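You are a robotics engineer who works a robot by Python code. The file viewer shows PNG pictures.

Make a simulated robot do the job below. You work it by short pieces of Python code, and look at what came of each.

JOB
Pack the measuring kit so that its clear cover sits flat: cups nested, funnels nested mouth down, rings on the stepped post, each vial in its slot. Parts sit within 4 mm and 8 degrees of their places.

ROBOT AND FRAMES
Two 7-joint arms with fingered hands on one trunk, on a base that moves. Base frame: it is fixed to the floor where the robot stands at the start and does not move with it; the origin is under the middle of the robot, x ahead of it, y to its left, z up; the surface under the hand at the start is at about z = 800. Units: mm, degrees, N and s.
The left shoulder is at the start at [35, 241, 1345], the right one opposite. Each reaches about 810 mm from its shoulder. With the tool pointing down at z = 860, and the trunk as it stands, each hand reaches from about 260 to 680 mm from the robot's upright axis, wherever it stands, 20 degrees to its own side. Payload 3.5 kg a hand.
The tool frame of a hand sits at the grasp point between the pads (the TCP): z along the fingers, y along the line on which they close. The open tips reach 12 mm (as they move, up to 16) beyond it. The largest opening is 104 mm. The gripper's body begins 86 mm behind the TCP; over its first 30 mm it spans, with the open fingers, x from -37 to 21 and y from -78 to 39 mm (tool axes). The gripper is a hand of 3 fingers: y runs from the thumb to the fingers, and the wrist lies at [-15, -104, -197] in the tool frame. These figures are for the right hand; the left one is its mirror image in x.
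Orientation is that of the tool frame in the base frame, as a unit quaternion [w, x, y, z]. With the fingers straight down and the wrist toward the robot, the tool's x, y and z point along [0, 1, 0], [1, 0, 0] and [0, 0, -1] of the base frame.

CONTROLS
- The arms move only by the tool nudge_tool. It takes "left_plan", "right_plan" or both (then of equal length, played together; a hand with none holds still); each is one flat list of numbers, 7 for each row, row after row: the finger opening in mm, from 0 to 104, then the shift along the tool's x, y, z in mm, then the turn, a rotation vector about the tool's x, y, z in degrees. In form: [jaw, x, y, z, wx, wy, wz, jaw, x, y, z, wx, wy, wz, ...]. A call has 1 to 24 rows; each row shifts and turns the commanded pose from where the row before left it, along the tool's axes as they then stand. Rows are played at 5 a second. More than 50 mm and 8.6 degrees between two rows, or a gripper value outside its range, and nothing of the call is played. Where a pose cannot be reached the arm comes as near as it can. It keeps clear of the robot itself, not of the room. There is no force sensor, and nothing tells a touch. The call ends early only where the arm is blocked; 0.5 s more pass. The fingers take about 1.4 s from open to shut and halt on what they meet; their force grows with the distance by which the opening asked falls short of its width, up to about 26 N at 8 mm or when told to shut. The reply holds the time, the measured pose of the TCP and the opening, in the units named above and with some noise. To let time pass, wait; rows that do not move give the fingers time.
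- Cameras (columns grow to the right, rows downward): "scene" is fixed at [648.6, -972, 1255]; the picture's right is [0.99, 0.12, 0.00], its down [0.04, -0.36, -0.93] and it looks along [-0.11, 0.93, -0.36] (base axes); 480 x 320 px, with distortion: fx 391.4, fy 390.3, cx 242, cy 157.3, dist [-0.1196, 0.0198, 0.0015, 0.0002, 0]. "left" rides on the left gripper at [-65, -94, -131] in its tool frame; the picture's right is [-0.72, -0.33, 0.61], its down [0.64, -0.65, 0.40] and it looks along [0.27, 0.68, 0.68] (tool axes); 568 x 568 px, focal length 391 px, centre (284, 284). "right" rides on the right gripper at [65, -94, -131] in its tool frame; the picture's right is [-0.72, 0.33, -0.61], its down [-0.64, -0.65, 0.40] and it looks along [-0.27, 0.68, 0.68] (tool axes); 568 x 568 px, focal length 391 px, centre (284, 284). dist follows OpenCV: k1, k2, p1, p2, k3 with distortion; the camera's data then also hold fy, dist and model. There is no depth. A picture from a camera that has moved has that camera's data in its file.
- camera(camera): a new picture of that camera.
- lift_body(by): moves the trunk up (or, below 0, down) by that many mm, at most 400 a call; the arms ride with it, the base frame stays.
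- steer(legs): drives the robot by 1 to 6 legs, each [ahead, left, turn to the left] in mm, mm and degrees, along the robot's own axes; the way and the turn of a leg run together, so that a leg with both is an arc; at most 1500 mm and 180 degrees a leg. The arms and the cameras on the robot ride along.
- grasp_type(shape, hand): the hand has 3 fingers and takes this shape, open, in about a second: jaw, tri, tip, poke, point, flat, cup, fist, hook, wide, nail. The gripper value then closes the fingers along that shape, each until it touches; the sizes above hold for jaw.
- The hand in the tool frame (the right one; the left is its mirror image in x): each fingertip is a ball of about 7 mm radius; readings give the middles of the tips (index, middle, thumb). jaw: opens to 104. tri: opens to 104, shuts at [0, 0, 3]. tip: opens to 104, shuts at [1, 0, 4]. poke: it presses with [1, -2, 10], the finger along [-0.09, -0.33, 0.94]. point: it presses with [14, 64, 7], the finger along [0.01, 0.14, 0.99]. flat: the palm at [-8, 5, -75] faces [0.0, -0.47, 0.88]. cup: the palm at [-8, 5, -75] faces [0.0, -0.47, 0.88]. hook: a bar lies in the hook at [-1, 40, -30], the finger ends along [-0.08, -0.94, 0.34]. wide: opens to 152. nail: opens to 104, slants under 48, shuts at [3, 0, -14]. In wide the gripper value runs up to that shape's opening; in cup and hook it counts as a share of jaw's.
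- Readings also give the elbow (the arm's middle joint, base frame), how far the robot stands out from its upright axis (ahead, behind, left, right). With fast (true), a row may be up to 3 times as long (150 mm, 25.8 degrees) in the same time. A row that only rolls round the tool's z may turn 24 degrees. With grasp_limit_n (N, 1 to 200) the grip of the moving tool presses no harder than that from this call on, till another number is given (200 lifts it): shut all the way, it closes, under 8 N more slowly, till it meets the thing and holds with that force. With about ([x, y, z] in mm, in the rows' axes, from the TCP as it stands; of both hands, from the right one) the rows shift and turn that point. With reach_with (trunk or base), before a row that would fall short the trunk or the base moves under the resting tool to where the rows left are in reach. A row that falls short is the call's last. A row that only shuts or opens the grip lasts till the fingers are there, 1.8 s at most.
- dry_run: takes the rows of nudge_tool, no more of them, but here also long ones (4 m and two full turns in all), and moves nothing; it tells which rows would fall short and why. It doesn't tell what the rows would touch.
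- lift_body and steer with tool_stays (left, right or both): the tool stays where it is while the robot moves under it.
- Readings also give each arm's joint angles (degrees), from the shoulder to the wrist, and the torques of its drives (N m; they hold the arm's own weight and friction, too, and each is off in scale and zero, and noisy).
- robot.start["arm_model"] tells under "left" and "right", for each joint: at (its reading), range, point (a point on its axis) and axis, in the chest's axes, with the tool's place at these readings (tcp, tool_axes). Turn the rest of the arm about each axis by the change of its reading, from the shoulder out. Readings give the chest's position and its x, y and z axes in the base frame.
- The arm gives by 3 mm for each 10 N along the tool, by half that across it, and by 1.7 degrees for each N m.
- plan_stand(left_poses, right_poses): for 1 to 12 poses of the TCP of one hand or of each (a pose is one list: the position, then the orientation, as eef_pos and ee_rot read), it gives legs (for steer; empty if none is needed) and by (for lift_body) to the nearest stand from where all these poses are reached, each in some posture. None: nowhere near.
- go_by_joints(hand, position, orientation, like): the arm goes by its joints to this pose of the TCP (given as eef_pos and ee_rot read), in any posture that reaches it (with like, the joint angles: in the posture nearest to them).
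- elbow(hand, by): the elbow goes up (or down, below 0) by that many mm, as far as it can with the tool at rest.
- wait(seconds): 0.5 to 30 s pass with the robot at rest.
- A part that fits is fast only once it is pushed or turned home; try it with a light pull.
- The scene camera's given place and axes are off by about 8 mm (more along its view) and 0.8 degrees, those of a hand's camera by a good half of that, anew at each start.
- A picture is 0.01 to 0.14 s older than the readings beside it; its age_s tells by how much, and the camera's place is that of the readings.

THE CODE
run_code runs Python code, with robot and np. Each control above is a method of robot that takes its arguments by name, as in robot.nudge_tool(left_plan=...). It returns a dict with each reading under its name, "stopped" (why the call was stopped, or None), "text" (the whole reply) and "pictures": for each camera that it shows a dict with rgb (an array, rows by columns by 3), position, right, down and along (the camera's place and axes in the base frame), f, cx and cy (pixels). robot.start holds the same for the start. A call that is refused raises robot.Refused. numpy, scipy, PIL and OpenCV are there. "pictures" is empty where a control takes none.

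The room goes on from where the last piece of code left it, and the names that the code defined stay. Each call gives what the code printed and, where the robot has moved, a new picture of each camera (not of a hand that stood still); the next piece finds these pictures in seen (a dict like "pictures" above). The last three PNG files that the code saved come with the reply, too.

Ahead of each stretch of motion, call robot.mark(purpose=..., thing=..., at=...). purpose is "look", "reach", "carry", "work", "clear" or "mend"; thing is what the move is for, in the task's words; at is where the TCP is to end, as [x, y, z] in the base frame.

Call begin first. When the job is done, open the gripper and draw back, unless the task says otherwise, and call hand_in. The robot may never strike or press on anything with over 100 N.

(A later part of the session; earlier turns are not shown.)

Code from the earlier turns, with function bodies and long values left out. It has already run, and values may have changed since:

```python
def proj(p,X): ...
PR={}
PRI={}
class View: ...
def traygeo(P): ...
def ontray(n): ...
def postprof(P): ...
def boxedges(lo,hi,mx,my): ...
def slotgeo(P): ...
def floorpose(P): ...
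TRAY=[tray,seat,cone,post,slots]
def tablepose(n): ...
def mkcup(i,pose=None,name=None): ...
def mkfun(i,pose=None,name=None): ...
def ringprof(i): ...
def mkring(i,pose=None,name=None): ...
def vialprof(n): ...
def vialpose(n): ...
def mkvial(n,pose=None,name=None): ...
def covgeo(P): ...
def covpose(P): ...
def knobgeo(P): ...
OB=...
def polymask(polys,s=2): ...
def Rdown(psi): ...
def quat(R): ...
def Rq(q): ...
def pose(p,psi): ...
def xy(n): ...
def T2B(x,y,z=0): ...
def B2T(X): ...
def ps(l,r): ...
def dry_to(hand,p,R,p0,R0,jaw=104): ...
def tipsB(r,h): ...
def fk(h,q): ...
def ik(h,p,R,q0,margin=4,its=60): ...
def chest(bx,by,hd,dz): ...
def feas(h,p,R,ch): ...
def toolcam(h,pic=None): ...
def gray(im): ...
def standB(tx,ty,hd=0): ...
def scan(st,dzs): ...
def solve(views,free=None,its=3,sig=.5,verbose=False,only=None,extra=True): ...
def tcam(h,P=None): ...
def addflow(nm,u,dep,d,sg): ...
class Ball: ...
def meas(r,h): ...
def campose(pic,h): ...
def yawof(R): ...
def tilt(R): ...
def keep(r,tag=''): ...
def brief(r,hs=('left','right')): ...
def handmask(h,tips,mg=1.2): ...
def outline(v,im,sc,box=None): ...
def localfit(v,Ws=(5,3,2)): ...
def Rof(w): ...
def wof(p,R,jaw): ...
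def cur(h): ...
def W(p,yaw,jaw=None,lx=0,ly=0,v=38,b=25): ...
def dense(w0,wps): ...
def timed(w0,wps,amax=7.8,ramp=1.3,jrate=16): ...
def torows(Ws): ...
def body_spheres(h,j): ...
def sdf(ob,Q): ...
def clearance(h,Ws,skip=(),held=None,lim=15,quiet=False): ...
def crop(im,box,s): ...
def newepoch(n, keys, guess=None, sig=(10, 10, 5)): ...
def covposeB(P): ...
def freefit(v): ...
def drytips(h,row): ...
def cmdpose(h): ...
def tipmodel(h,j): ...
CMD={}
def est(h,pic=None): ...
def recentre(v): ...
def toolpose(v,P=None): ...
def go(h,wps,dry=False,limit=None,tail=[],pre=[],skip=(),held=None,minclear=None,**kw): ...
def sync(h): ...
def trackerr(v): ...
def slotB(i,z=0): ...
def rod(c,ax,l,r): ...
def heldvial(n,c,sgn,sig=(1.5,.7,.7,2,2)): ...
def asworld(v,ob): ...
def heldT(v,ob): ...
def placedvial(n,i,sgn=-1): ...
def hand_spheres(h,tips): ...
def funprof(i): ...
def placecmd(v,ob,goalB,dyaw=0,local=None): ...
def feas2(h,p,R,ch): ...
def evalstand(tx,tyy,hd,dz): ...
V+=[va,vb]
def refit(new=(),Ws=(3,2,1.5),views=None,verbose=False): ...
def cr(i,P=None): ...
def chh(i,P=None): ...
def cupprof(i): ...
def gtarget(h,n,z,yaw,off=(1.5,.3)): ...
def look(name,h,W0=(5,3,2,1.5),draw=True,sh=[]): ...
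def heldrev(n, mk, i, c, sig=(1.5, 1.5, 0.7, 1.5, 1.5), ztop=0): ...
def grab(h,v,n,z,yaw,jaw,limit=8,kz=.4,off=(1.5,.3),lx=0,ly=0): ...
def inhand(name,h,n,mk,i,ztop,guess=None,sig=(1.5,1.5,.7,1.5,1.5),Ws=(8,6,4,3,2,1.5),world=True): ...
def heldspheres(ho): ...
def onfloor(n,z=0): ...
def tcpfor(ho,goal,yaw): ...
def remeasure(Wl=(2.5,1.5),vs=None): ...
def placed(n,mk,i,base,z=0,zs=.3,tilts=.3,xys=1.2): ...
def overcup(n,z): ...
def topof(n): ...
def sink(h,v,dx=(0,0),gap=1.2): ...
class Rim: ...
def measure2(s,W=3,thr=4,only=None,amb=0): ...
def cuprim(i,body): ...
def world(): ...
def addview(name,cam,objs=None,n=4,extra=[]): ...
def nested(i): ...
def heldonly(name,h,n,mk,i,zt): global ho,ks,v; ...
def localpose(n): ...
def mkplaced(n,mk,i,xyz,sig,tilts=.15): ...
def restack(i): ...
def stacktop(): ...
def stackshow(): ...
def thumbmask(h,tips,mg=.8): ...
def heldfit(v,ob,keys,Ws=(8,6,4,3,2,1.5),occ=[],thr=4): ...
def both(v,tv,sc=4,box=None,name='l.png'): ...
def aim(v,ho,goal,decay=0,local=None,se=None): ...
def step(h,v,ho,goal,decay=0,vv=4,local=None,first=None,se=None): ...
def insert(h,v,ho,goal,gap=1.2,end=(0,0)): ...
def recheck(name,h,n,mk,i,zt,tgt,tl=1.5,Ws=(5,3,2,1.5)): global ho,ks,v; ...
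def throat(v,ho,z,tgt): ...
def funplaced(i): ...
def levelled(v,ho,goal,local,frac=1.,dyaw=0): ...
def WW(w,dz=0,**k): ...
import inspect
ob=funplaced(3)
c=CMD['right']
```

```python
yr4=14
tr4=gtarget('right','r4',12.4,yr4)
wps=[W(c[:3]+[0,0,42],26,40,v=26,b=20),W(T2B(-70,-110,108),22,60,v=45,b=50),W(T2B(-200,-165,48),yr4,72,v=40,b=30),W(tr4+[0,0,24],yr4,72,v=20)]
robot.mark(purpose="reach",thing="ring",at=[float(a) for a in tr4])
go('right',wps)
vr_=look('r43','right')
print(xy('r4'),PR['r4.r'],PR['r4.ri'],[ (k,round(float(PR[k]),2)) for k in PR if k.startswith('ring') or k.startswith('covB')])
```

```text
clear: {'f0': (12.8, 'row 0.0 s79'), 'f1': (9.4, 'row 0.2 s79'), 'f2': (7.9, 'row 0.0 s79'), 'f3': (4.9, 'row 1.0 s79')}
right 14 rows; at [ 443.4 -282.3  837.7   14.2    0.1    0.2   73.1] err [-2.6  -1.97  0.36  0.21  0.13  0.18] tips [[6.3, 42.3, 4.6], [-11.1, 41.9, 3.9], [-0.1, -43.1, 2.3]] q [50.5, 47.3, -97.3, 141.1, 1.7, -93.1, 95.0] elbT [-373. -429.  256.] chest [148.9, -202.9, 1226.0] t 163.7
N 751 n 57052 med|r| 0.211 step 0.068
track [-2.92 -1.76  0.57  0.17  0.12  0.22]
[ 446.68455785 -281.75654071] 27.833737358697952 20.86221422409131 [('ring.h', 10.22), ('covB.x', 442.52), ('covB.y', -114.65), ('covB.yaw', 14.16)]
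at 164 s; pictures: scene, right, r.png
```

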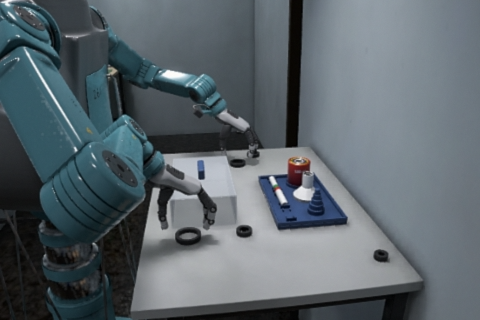

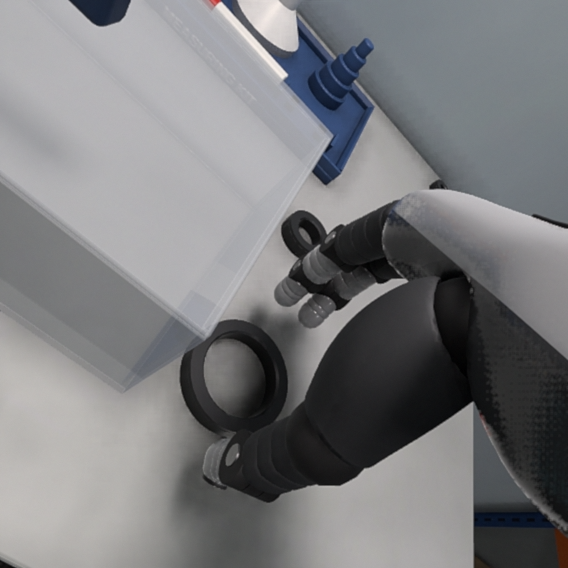

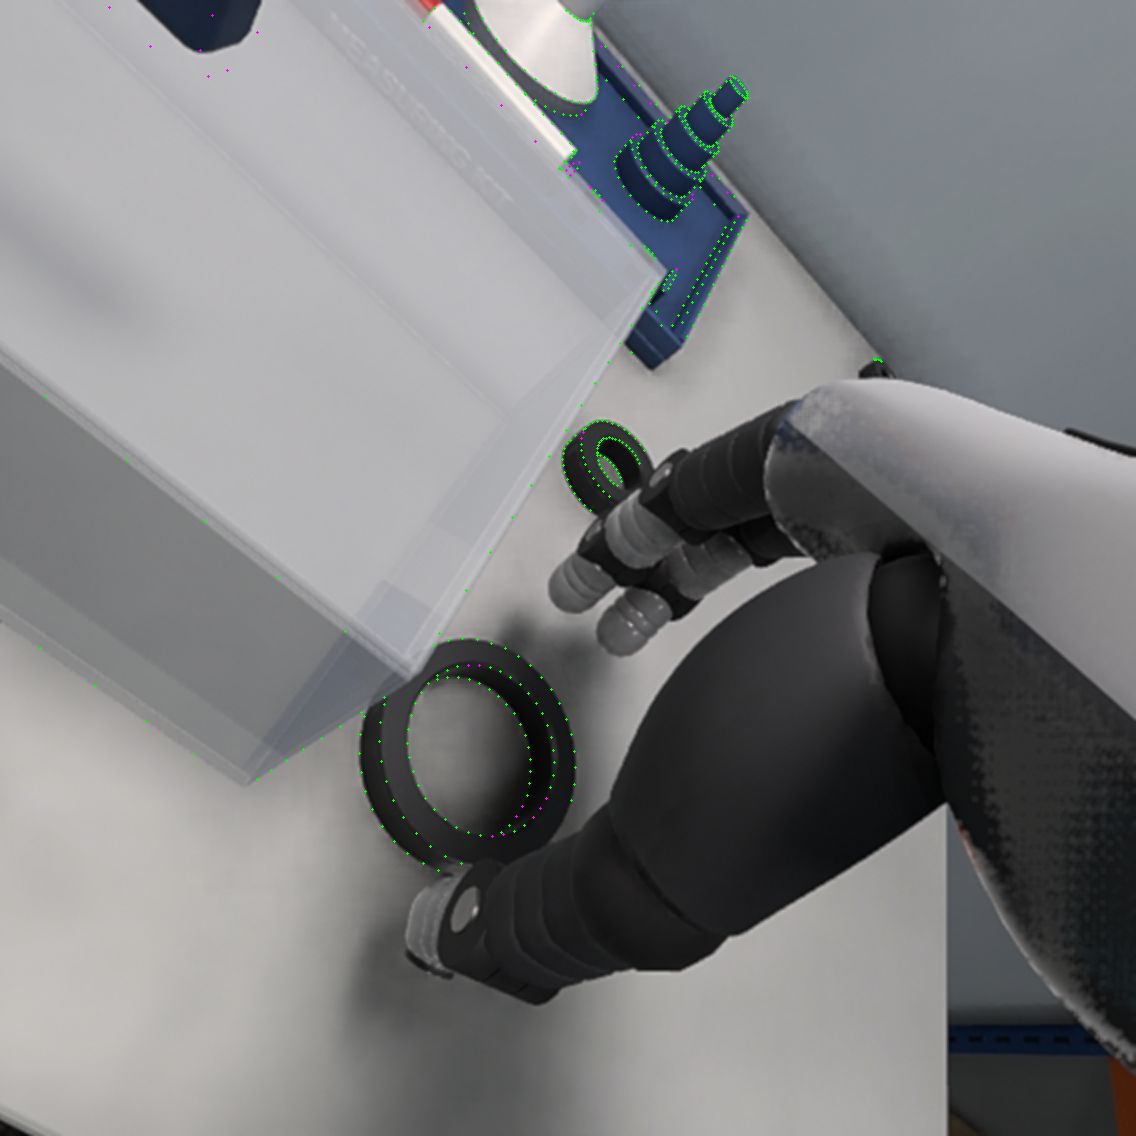

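```python
grab('right',vr_,'r4',12.2,yr4,72,off=(1.5,0))
v,ho,ks=inhand('r44','right','r4',mkring,4,PR['ring.h'])
```

```text
clear: {'table': (0.8, 'row 3.0 s23')}
right 5 rows; at [ 446.8 -280.1  813.3   14.2    0.3    0.2   50.4] err [-1.55 -1.04  0.42  0.23  0.29  0.16] tips [[5.3, 28.6, 4.3], [-11.1, 27.1, 4.6], [-0.1, -39.1, 3.2]] q [48.4, 46.6, -98.0, 136.6, -0.7, -89.4, 95.5] elbT [-375. -426.  252.] chest [148.9, -202.9, 1226.0] t 166.1
guess [-1.6 -0.5  2.2]
held h.r4.x=-0.06(0.24) h.r4.y=-0.76(0.56) h.r4.z=2.21(0.61) h.r4.a=0.06(0.94) h.r4.b=0.28(0.68)
N 757 n 57472 med|r| 0.211 step 0.046
track [-2.1  -1.33  0.51  0.18  0.28  0.2 ]
at 166 s; pictures: scene, right, r.png
```

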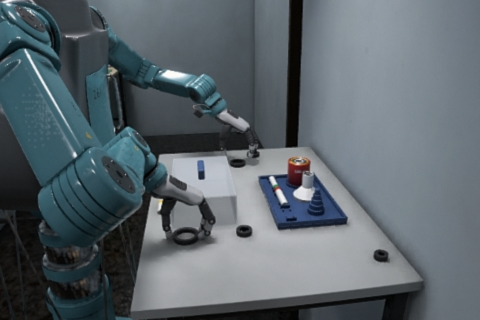

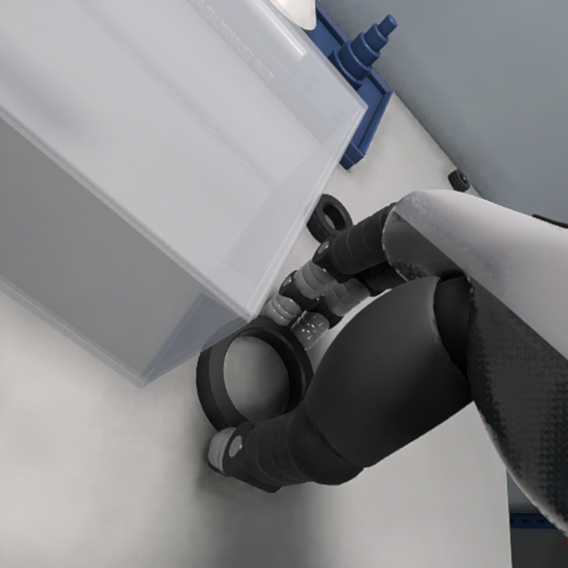

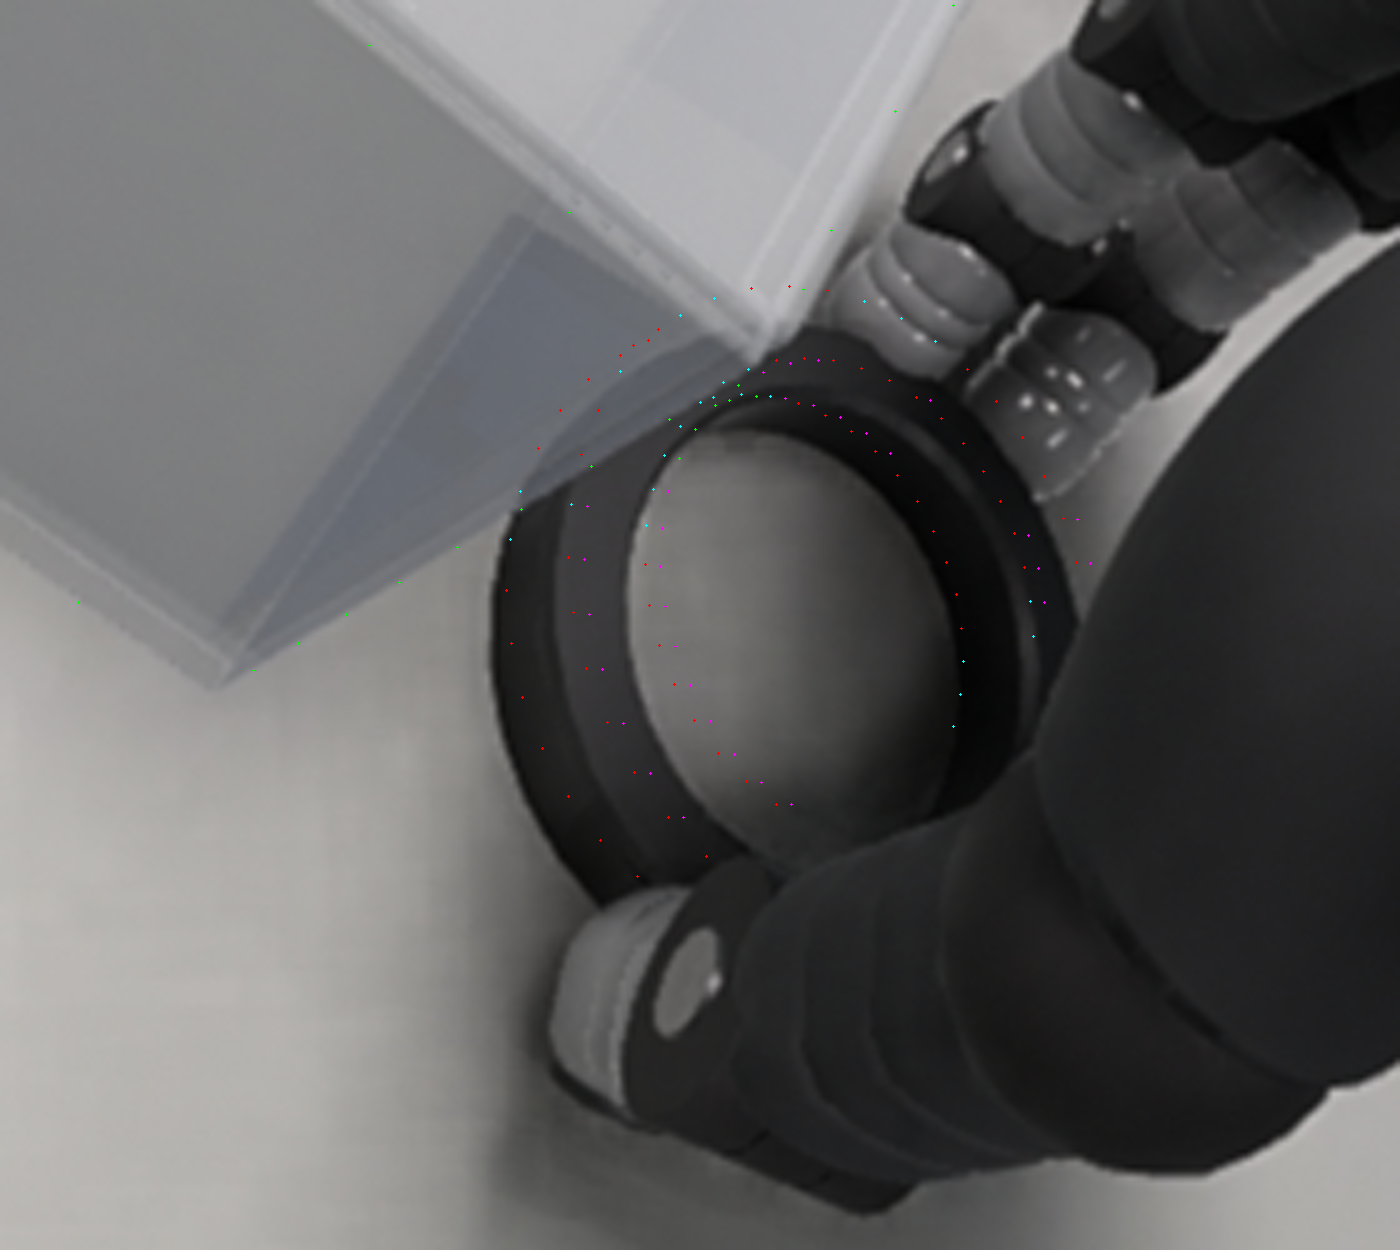

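```python
print(type(V),len(V),[getattr(x,'name',None) for x in V[-3:]])
V.pop()
OB.pop('r4',None)
v,ho,ks=inhand('r45','right','r4',mkring,4,PR['ring.h'],guess=np.array([-1.6,-5,2.2]))
```

```text
<class 'list'> 78 ['r42', 'r43', 'r44']
guess [-1.6 -5.   2.2]
held h.r4.x=-0.85(0.18) h.r4.y=-4.78(0.34) h.r4.z=2.33(0.52) h.r4.a=-0.77(0.42) h.r4.b=-0.29(0.48)
N 757 n 57463 med|r| 0.211 step 0.046
track [-2.09 -1.35  0.51  0.18  0.28  0.2 ]
at 166 s; pictures: r.png
```

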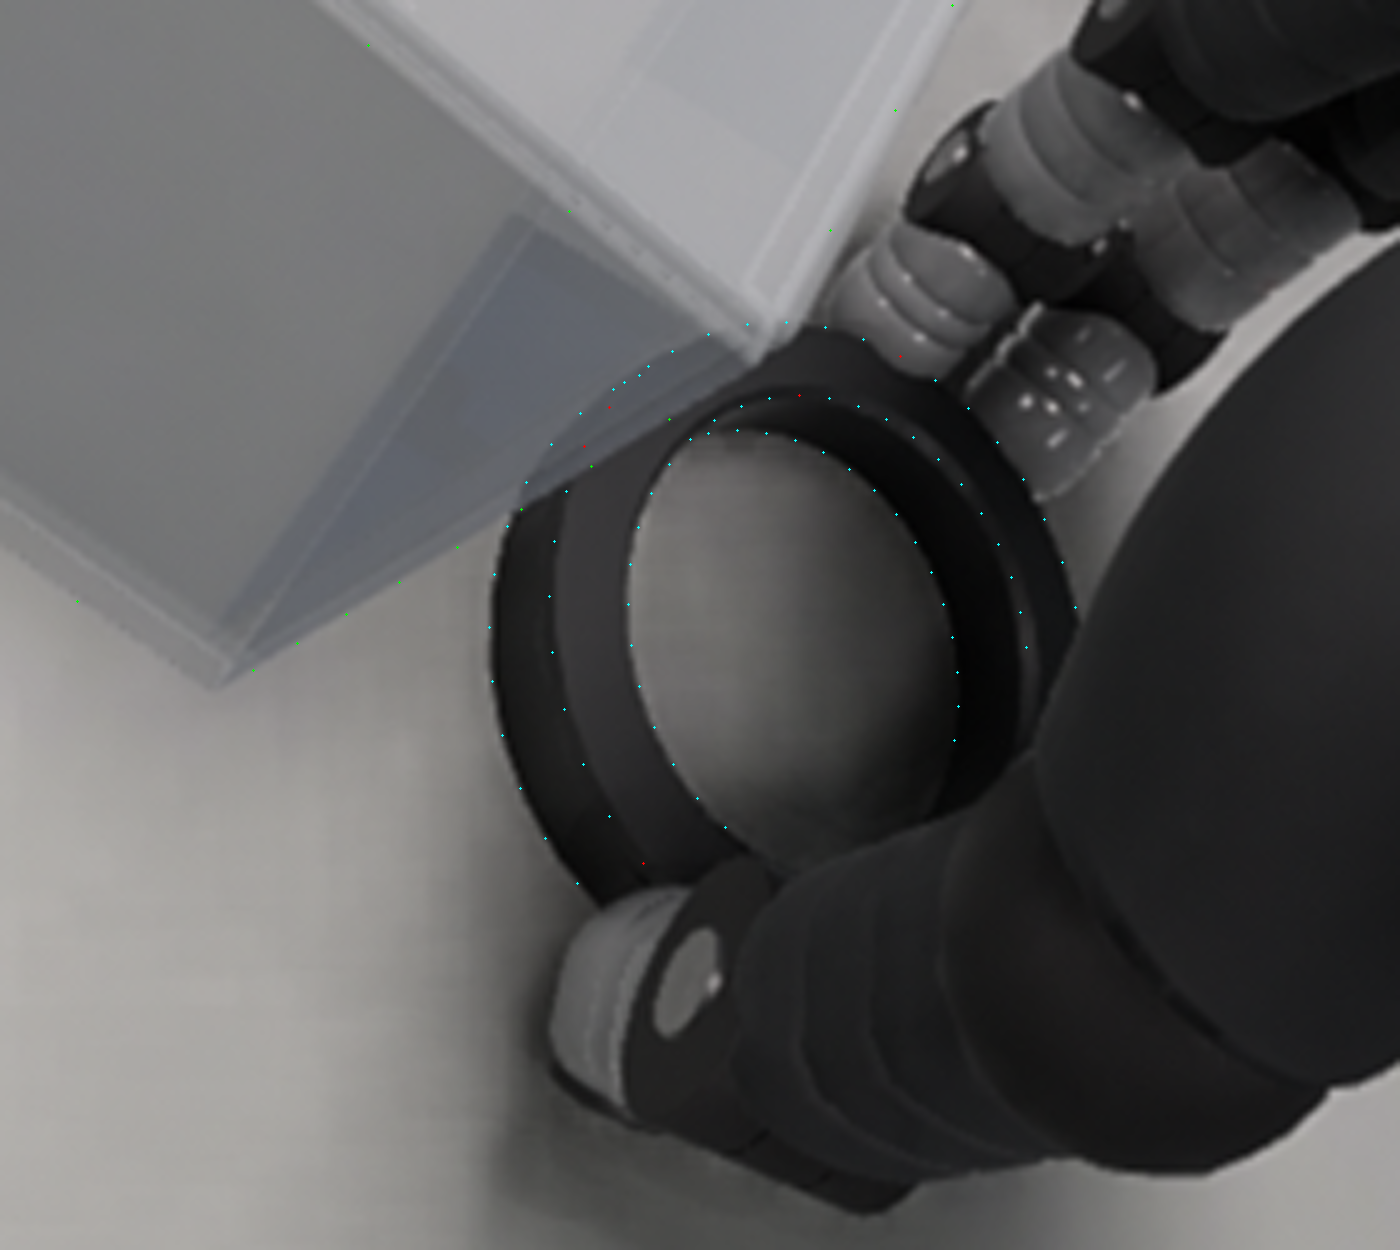

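```python
print({k:round(float(PR[k]),2) for k in PR if k.startswith('post') or k.startswith('tray')})
def stepz(i): return onfloor('post',0)[2]+ (i)*PR['post.sh'] if 'post.sh' in PR else None
print(onfloor('post',0),B2T(onfloor('post',0)))
po=[o for o in TRAY if getattr(o,'name','')=='post']
print([getattr(o,'name','') for o in TRAY])
if po: print(np.array(po[0].prof(PR)).round(2), po[0].pose(PR))
print(np.array(ho.prof(PR)).round(2))
```

```text
{'tray.x': 681.37, 'tray.y': -85.03, 'tray.yaw': 14.04, 'tray.hx': 79.92, 'tray.hy': 129.91, 'tray.h': 17.93, 'tray.t': 5.16, 'tray.fl': 9.05, 'post.x': 21.84, 'post.y': -78.9, 'post.r0': 19.9, 'post.dr': 3.56, 'post.dh': 11.83, 'post.ht': 11.86}
[ 721.69830394 -156.27536404  809.98809868] [ 21.83513371 -78.90308412   9.05251394]
['tray', 'seat', 'cone', 'post', 'slots']
[[ 0.    0.  ]
 [19.9   0.  ]
 [19.9  11.83]
 [16.34 11.83]
 [16.34 23.67]
 [12.78 23.67]
 [12.78 35.5 ]
 [ 9.23 35.5 ]
 [ 9.23 47.34]
 [ 5.67 47.34]
 [ 5.67 59.2 ]
 [ 0.   59.2 ]] (array([ 721.69830394, -156.27536404,  809.98809868]), array([[ 0.97012941, -0.24258799,  0.        ],
       [ 0.24258799,  0.97012941,  0.        ],
       [ 0.        ,  0.        ,  1.        ]]))
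[[20.86  0.  ]
 [27.83  0.  ]
 [27.83 10.23]
 [20.86 10.23]]
at 166 s; pictures: none, as the robot has not moved
```

```python
def lev(k,dz=0): return onfloor('post',(0.85 if k==0 else k*PR['post.dh'])+dz)
yp=20
tp=tcpfor(ho,lev(2,2.5),yp); print(tp,B2T(tp))
c=CMD['right']
zt=800.9+96
wps=[W(c[:3]+[0,0,14],yr4,v=14,b=8),W(T2B(-200,-160,52),yr4,v=30,b=30),W(T2B(-60,-105,96),yp,v=36,b=30),W([tp[0],tp[1],zt],yp,v=30,b=10),W(tp,yp,v=14)]
go('right',wps,dry=True,held=heldspheres(ho))
```

```text
[ 725.75064203 -153.84219116  848.71884061] [ 26.35668458 -77.5256401   47.78325587]
clear: {'post': (5.1, 'row 16.0 s107'), 'cov': (10.9, 'row 0.0 s120'), 'table': (-1.0, 'row 0.0 s139')}
DRY 16 every row is in reach
at 166 s; pictures: scene
```

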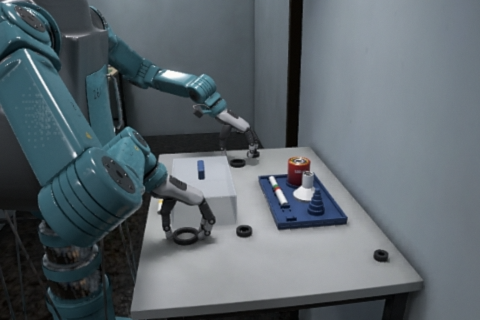

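```python
robot.mark(purpose="carry",thing="ring",at=[float(tp[0]),float(tp[1]),float(tp[2])-25])
go('right',wps,held=heldspheres(ho))
recheck('r46','right','r4',mkring,4,PR['ring.h'],lambda:lev(1))
```

```text
clear: {'post': (5.1, 'row 16.0 s107'), 'cov': (10.9, 'row 0.0 s120'), 'table': (-1.0, 'row 0.0 s139')}
right 16 rows; at [ 726.4 -153.5  848.5   19.9   -0.1    0.2   45.8] err [ 0.65  0.38 -0.25 -0.1  -0.11  0.22] tips [[5.3, 28.6, 4.3], [-11.1, 27.1, 4.6], [0.3, -35.7, 2.7]] q [71.7, 20.8, -85.1, 73.5, 36.9, -57.0, 60.0] elbT [-259. -307.  303.] chest [149.0, -203.0, 1226.4] t 169.8
guess [-0.8 -4.8  2.3]
held h.r4.x=0.11(0.16) h.r4.y=-3.80(0.31) h.r4.z=2.34(0.38) h.r4.a=0.95(0.62) h.r4.b=-0.78(0.70)
N 763 n 58009 med|r| 0.211 step 0.047
track [ 0.16  0.62 -0.88 -0.05 -0.09  0.22]
foot [ 22.73 -77.34  34.32] axis [0.79 0.64] target [ 21.84 -78.9   20.89] off [ 0.89  1.56 13.43]
at 170 s; pictures: scene, right, r.png
```

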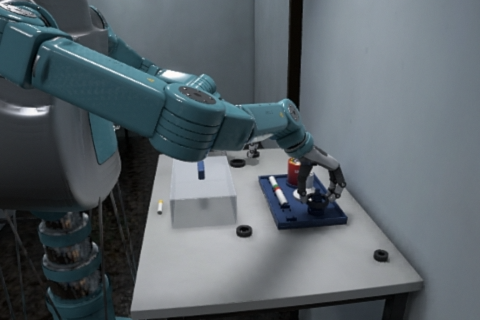

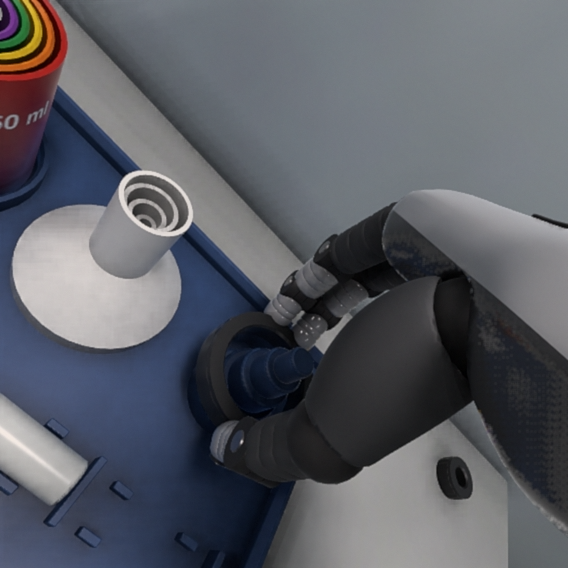

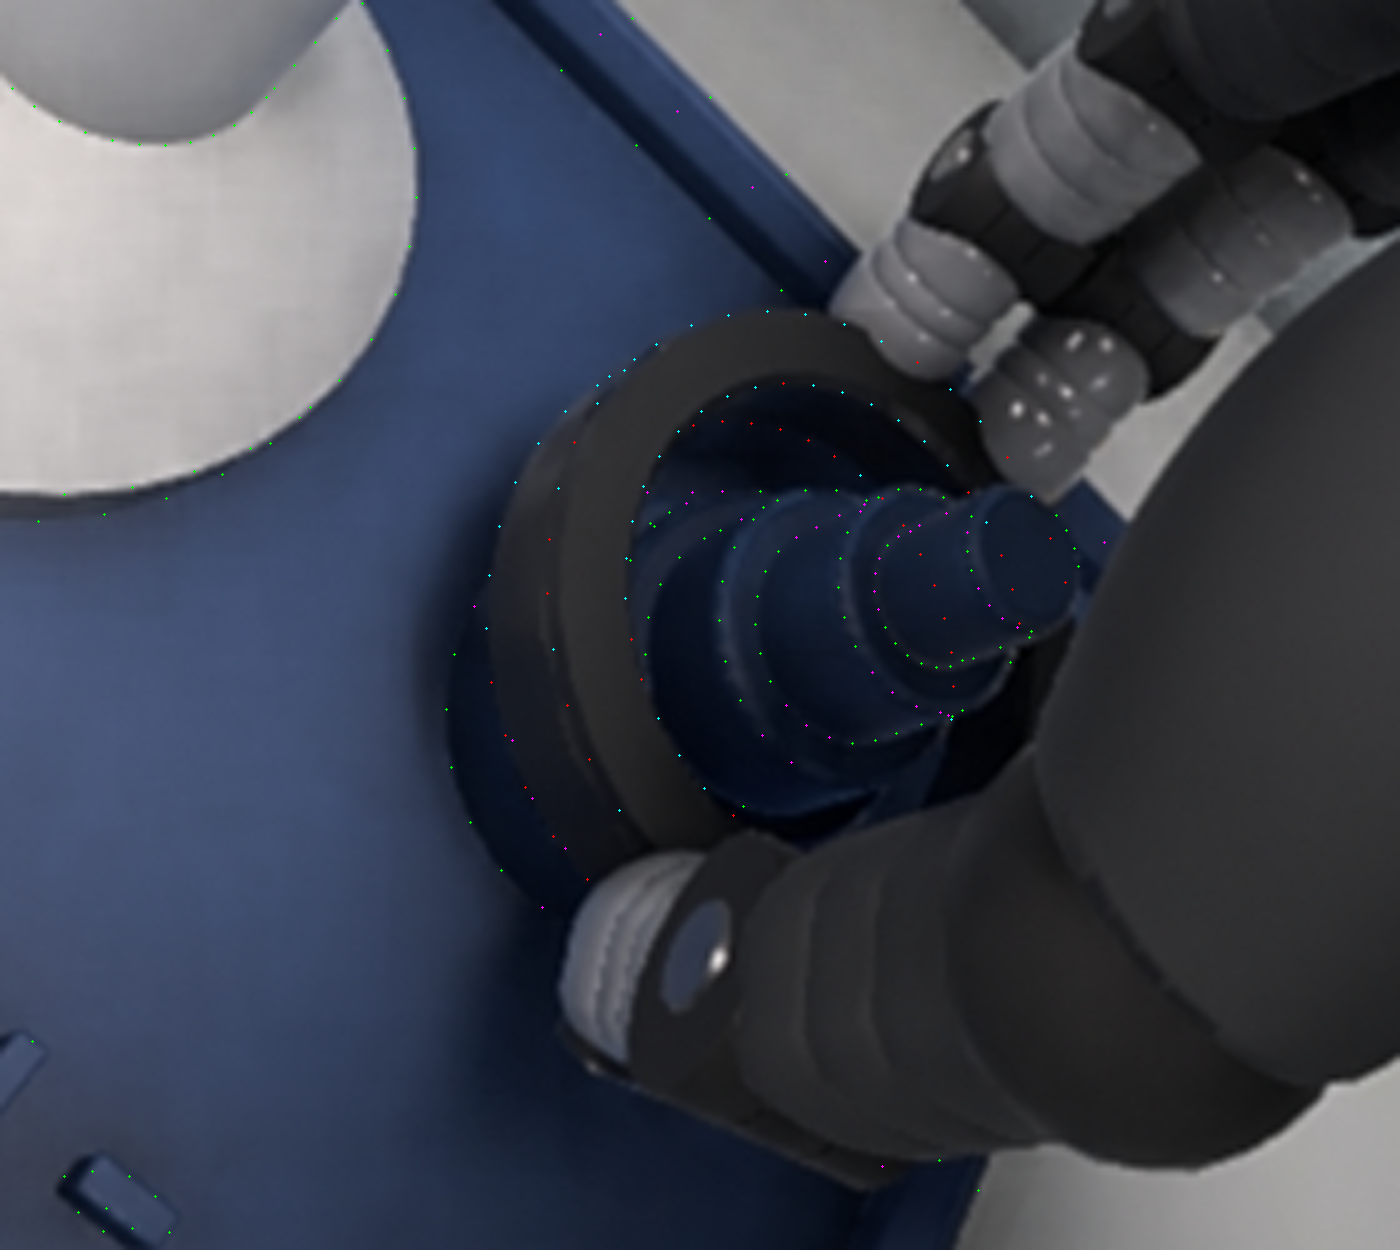

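```python
print([a for a in dir(v) if not a.startswith('_')])
from PIL import Image
import cv2
def bright(v,box=(170,280,370,500),s=6,g=0.5,name='b.png',pts=None):
    im=np.asarray(v.img if hasattr(v,'img') else v.rgb).astype(float)
    if im.max()>1.5: im=im/255
    c=im[box[1]:box[3],box[0]:box[2]]
    c=np.clip(c/0.55,0,1)**g
    c=cv2.resize((c*255).astype(np.uint8),None,fx=s,fy=s,interpolation=cv2.INTER_CUBIC)
    if pts is not None:
        for p,col in pts:
            for q in p:
                cv2.circle(c,(int(round((q[0]-box[0]+.5)*s-.5)),int(round((q[1]-box[1]+.5)*s-.5))),1,col,-1)
    Image.fromarray(c).save(name)
bright(v)
```

```text
['M', 'cam', 'camera', 'cmd', 'delta', 'draw', 'im', 'mask', 'measure', 'name', 'noise', 'objs', 'pic', 'r', 'tR', 'tp', 'visible', 'w']
Traceback (most recent call last):
  File "code103", line 15, in <module>
    bright(v)
    ~~~~~~^^^
  File "code103", line 5, in bright
    im=np.asarray(v.img if hasattr(v,'img') else v.rgb).astype(float)
                                                 ^^^^^
AttributeError: 'View' object has no attribute 'rgb'
at 170 s; pictures: none, as the robot has not moved
```

```python
print(type(v.im),v.im.shape,v.im.dtype,v.im.max())
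def bright(v,box=(170,280,370,500),s=6,g=0.6,name='b.png',pts=None,top=0.5):
    im=np.asarray(v.im).astype(float)
    if im.max()>1.5: im=im/255
    c=im[box[1]:box[3],box[0]:box[2]]
    c=np.clip(c/top,0,1)**g
    c=cv2.resize((c*255).astype(np.uint8),None,fx=s,fy=s,interpolation=cv2.INTER_CUBIC)
    if pts is not None:
        for p,col in pts:
            for q in p:
                cv2.circle(c,(int(round((q[0]-box[0]+.5)*s-.5)),int(round((q[1]-box[1]+.5)*s-.5))),1,col,-1)
    Image.fromarray(c).save(name)
bright(v)
bright(V[-2],name='b0.png')
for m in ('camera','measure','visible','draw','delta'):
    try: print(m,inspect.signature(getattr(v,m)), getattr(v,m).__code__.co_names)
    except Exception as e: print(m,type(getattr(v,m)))
print([a for a in dir(ho) if not a.startswith('_')])
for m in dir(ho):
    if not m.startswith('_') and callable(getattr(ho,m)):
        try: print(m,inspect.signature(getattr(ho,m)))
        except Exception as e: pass
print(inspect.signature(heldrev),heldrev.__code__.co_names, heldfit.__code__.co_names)
```

```text
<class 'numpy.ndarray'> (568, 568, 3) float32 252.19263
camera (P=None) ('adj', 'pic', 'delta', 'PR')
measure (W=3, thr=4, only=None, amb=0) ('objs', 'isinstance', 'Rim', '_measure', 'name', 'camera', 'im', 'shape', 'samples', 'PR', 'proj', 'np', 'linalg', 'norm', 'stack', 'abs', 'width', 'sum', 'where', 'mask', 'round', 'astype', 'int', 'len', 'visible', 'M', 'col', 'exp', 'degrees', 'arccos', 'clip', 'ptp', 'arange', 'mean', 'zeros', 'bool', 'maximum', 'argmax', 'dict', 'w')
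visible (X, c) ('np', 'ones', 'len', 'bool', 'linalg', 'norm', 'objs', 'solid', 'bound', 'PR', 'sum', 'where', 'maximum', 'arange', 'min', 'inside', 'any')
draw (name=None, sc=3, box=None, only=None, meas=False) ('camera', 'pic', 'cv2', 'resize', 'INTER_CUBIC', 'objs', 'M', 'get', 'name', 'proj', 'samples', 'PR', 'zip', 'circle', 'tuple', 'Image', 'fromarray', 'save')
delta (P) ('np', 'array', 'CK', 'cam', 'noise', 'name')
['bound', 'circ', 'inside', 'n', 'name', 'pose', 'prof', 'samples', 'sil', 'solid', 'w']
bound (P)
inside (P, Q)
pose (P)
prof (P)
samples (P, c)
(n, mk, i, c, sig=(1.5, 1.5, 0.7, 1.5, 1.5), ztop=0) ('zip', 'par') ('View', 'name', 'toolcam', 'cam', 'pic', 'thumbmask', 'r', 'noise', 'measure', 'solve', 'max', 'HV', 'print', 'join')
at 170 s; pictures: b.png, b0.png
```

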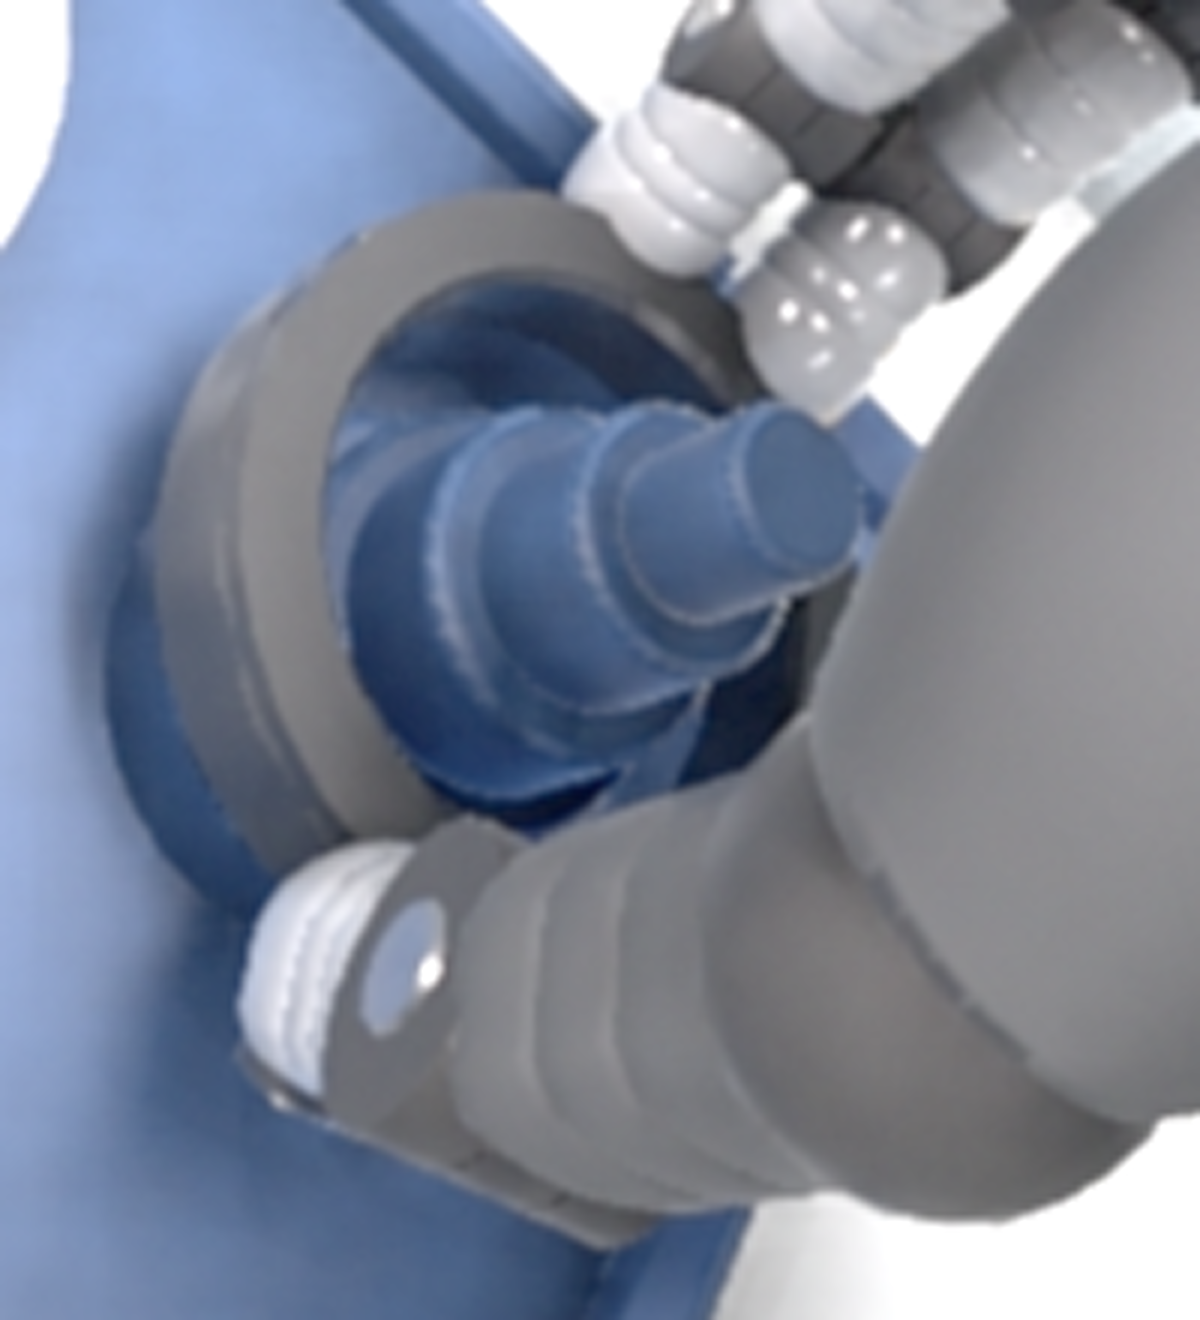

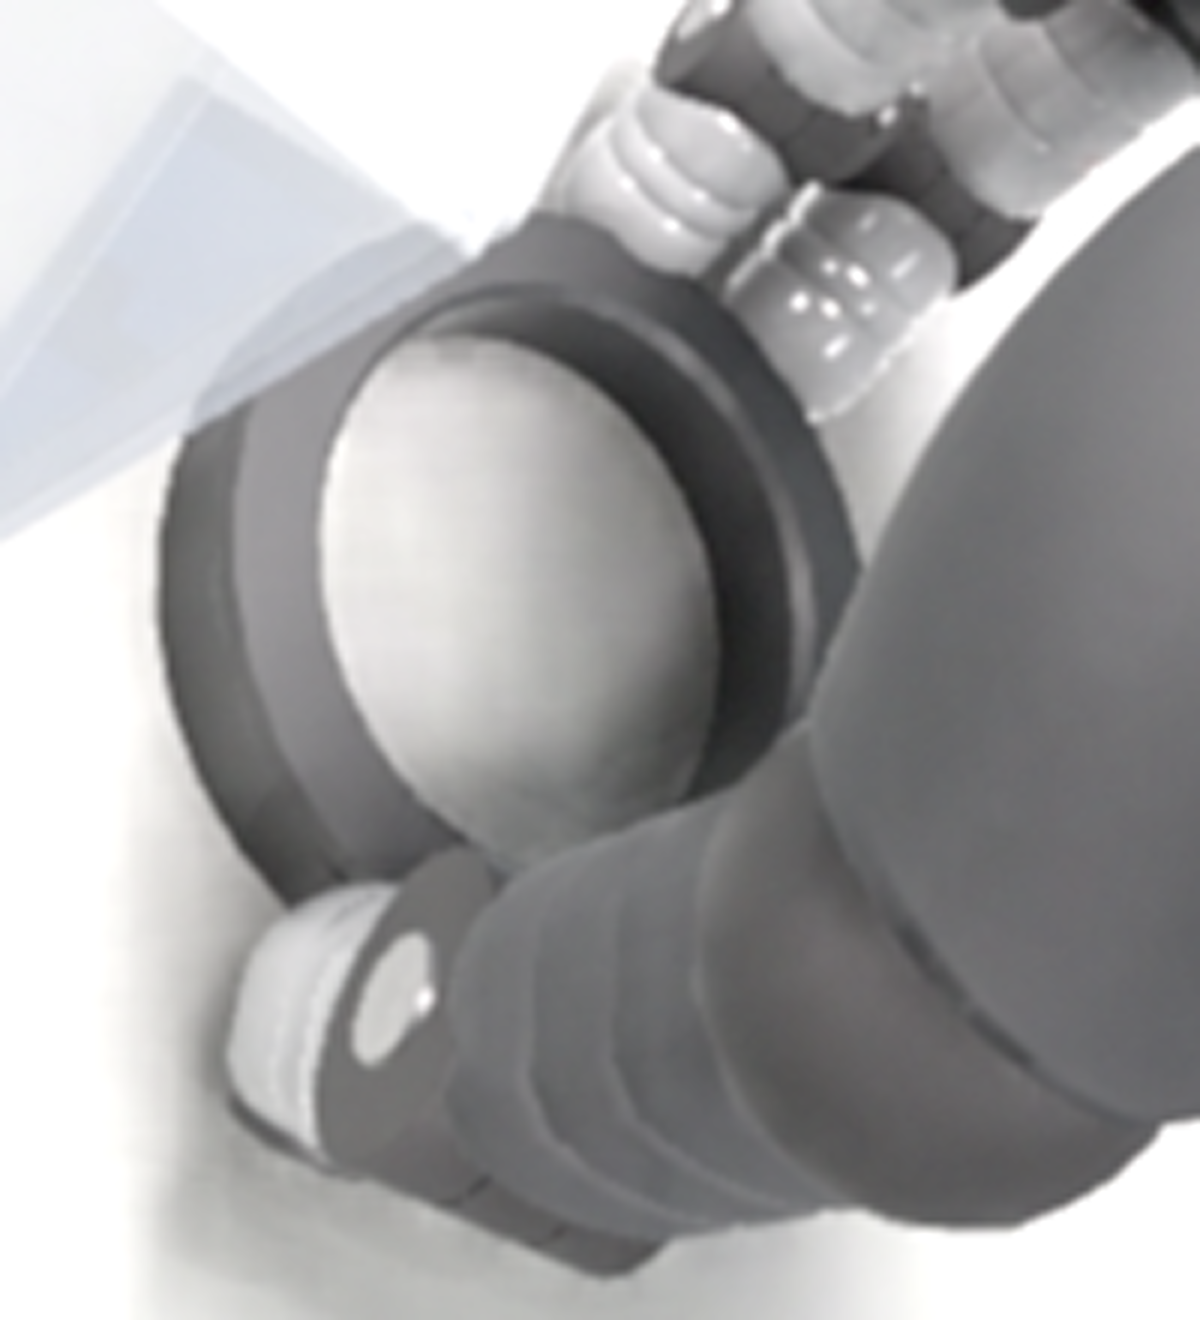

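```python
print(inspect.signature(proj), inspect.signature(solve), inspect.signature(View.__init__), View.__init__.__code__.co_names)
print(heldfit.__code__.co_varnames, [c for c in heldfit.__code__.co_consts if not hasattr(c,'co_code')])
def ringpts(v,ho):
    ow=asworld(v,ho); o,R=ow.pose(PR); pr=np.array(ho.prof(PR)); th=np.linspace(0,2*np.pi,72,endpoint=False); out=[]
    for (r_,z),col in zip(pr,[(255,0,255),(255,0,0),(0,255,0),(255,255,0)]):
        X=o+(np.c_[r_*np.cos(th),r_*np.sin(th),0*th+z])@R.T
        out.append((np.asarray(proj(v.camera(),X))[:,:2],col))
    return out
try:
    bright(v,pts=ringpts(v,ho))
except Exception as e:
    import traceback; traceback.print_exc()
```

```text
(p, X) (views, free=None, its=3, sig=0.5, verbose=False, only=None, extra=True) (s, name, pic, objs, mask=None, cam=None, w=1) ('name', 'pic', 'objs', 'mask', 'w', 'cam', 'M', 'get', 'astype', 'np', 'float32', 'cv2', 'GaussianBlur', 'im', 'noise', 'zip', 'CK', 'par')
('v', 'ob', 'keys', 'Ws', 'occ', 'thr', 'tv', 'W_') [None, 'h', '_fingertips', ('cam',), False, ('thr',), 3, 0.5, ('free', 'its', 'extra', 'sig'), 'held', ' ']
at 170 s; pictures: b.png
```

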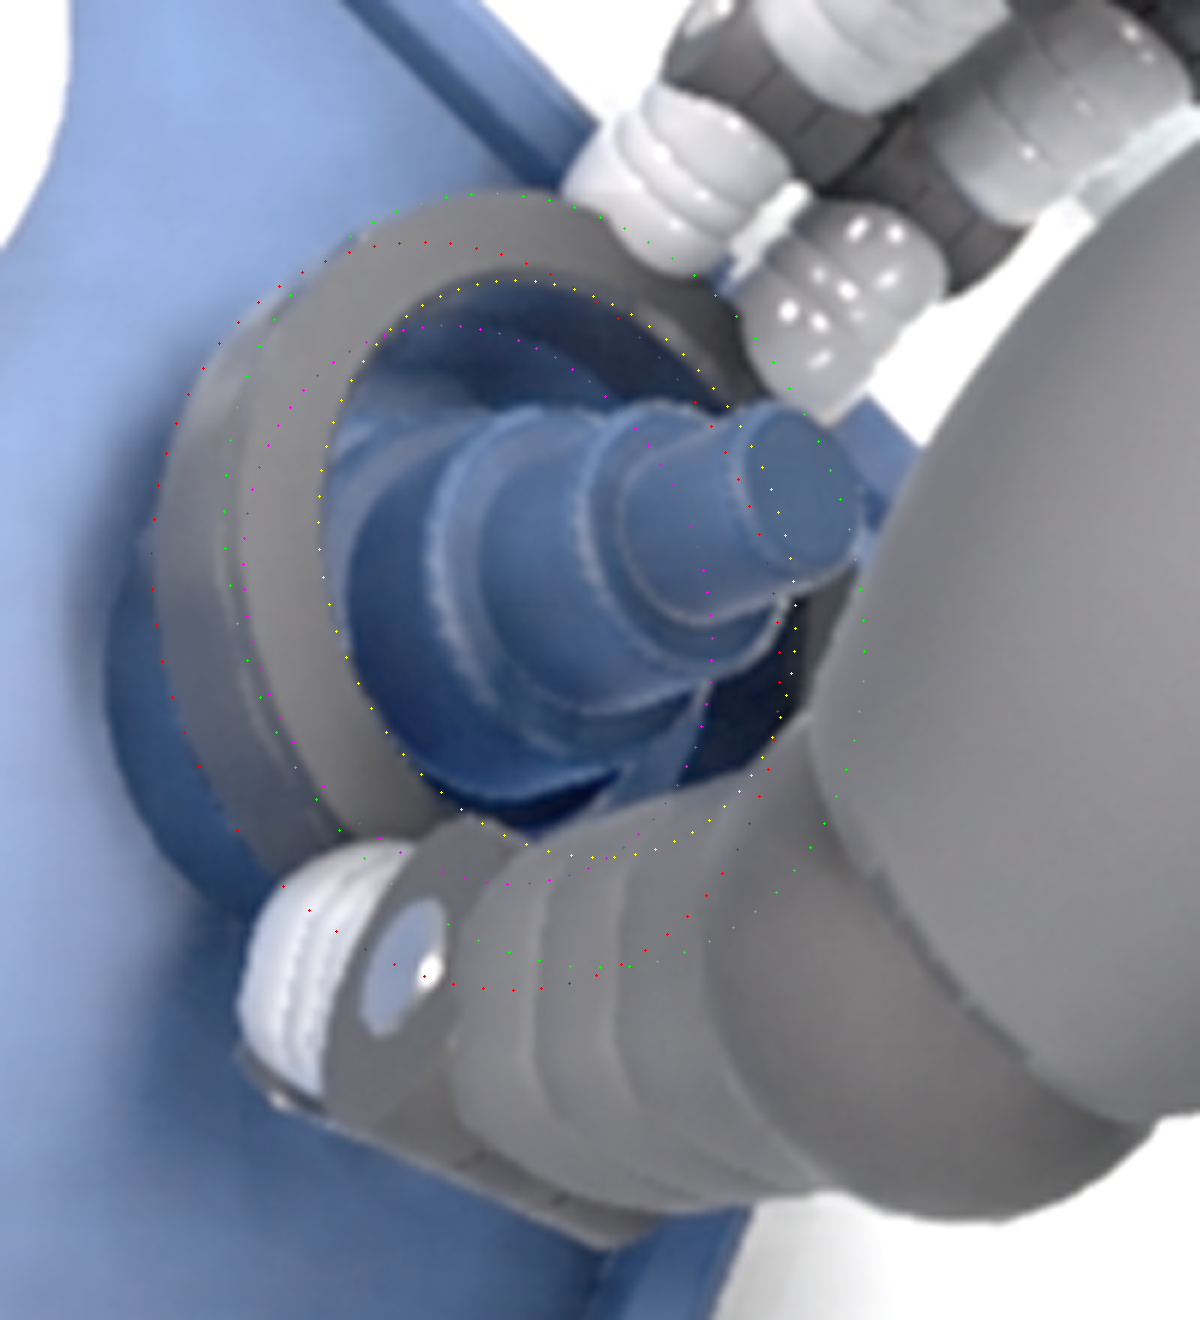

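```python
step('right',v,ho,lev(1,3),first=1,vv=4)
recheck('r47','right','r4',mkring,4,PR['ring.h'],lambda:lev(1))
bright(v,pts=ringpts(v,ho))
```

```text
shift [ -0.48  -1.73 -10.43]
clear: {'post': (3.4, 'row 5.0 s79')}
right 5 rows; at [ 724.9 -155.2  838.9   19.9   -0.1    0.2   45.9] err [-0.36  0.38  0.61 -0.05 -0.14  0.18] tips [[5.3, 28.6, 4.3], [-11.1, 27.1, 4.6], [0.3, -35.7, 2.7]] q [70.7, 20.7, -85.2, 72.8, 36.1, -56.1, 60.1] elbT [-261. -305.  301.] chest [149.0, -203.0, 1226.4] t 171.1
guess [ 0.1 -3.8  2.3]
held h.r4.x=0.10(0.16) h.r4.y=-3.71(0.29) h.r4.z=2.37(0.38) h.r4.a=0.74(0.51) h.r4.b=0.29(0.75)
N 769 n 58522 med|r| 0.21 step 0.047
track [-0.15  0.08  0.91 -0.06 -0.12  0.16]
foot [ 21.53 -79.19  25.66] axis [ 0.66 -0.38] target [ 21.84 -78.9   20.9 ] off [-0.31 -0.28  4.76]
at 171 s; pictures: scene, right, r.png, b.png
```

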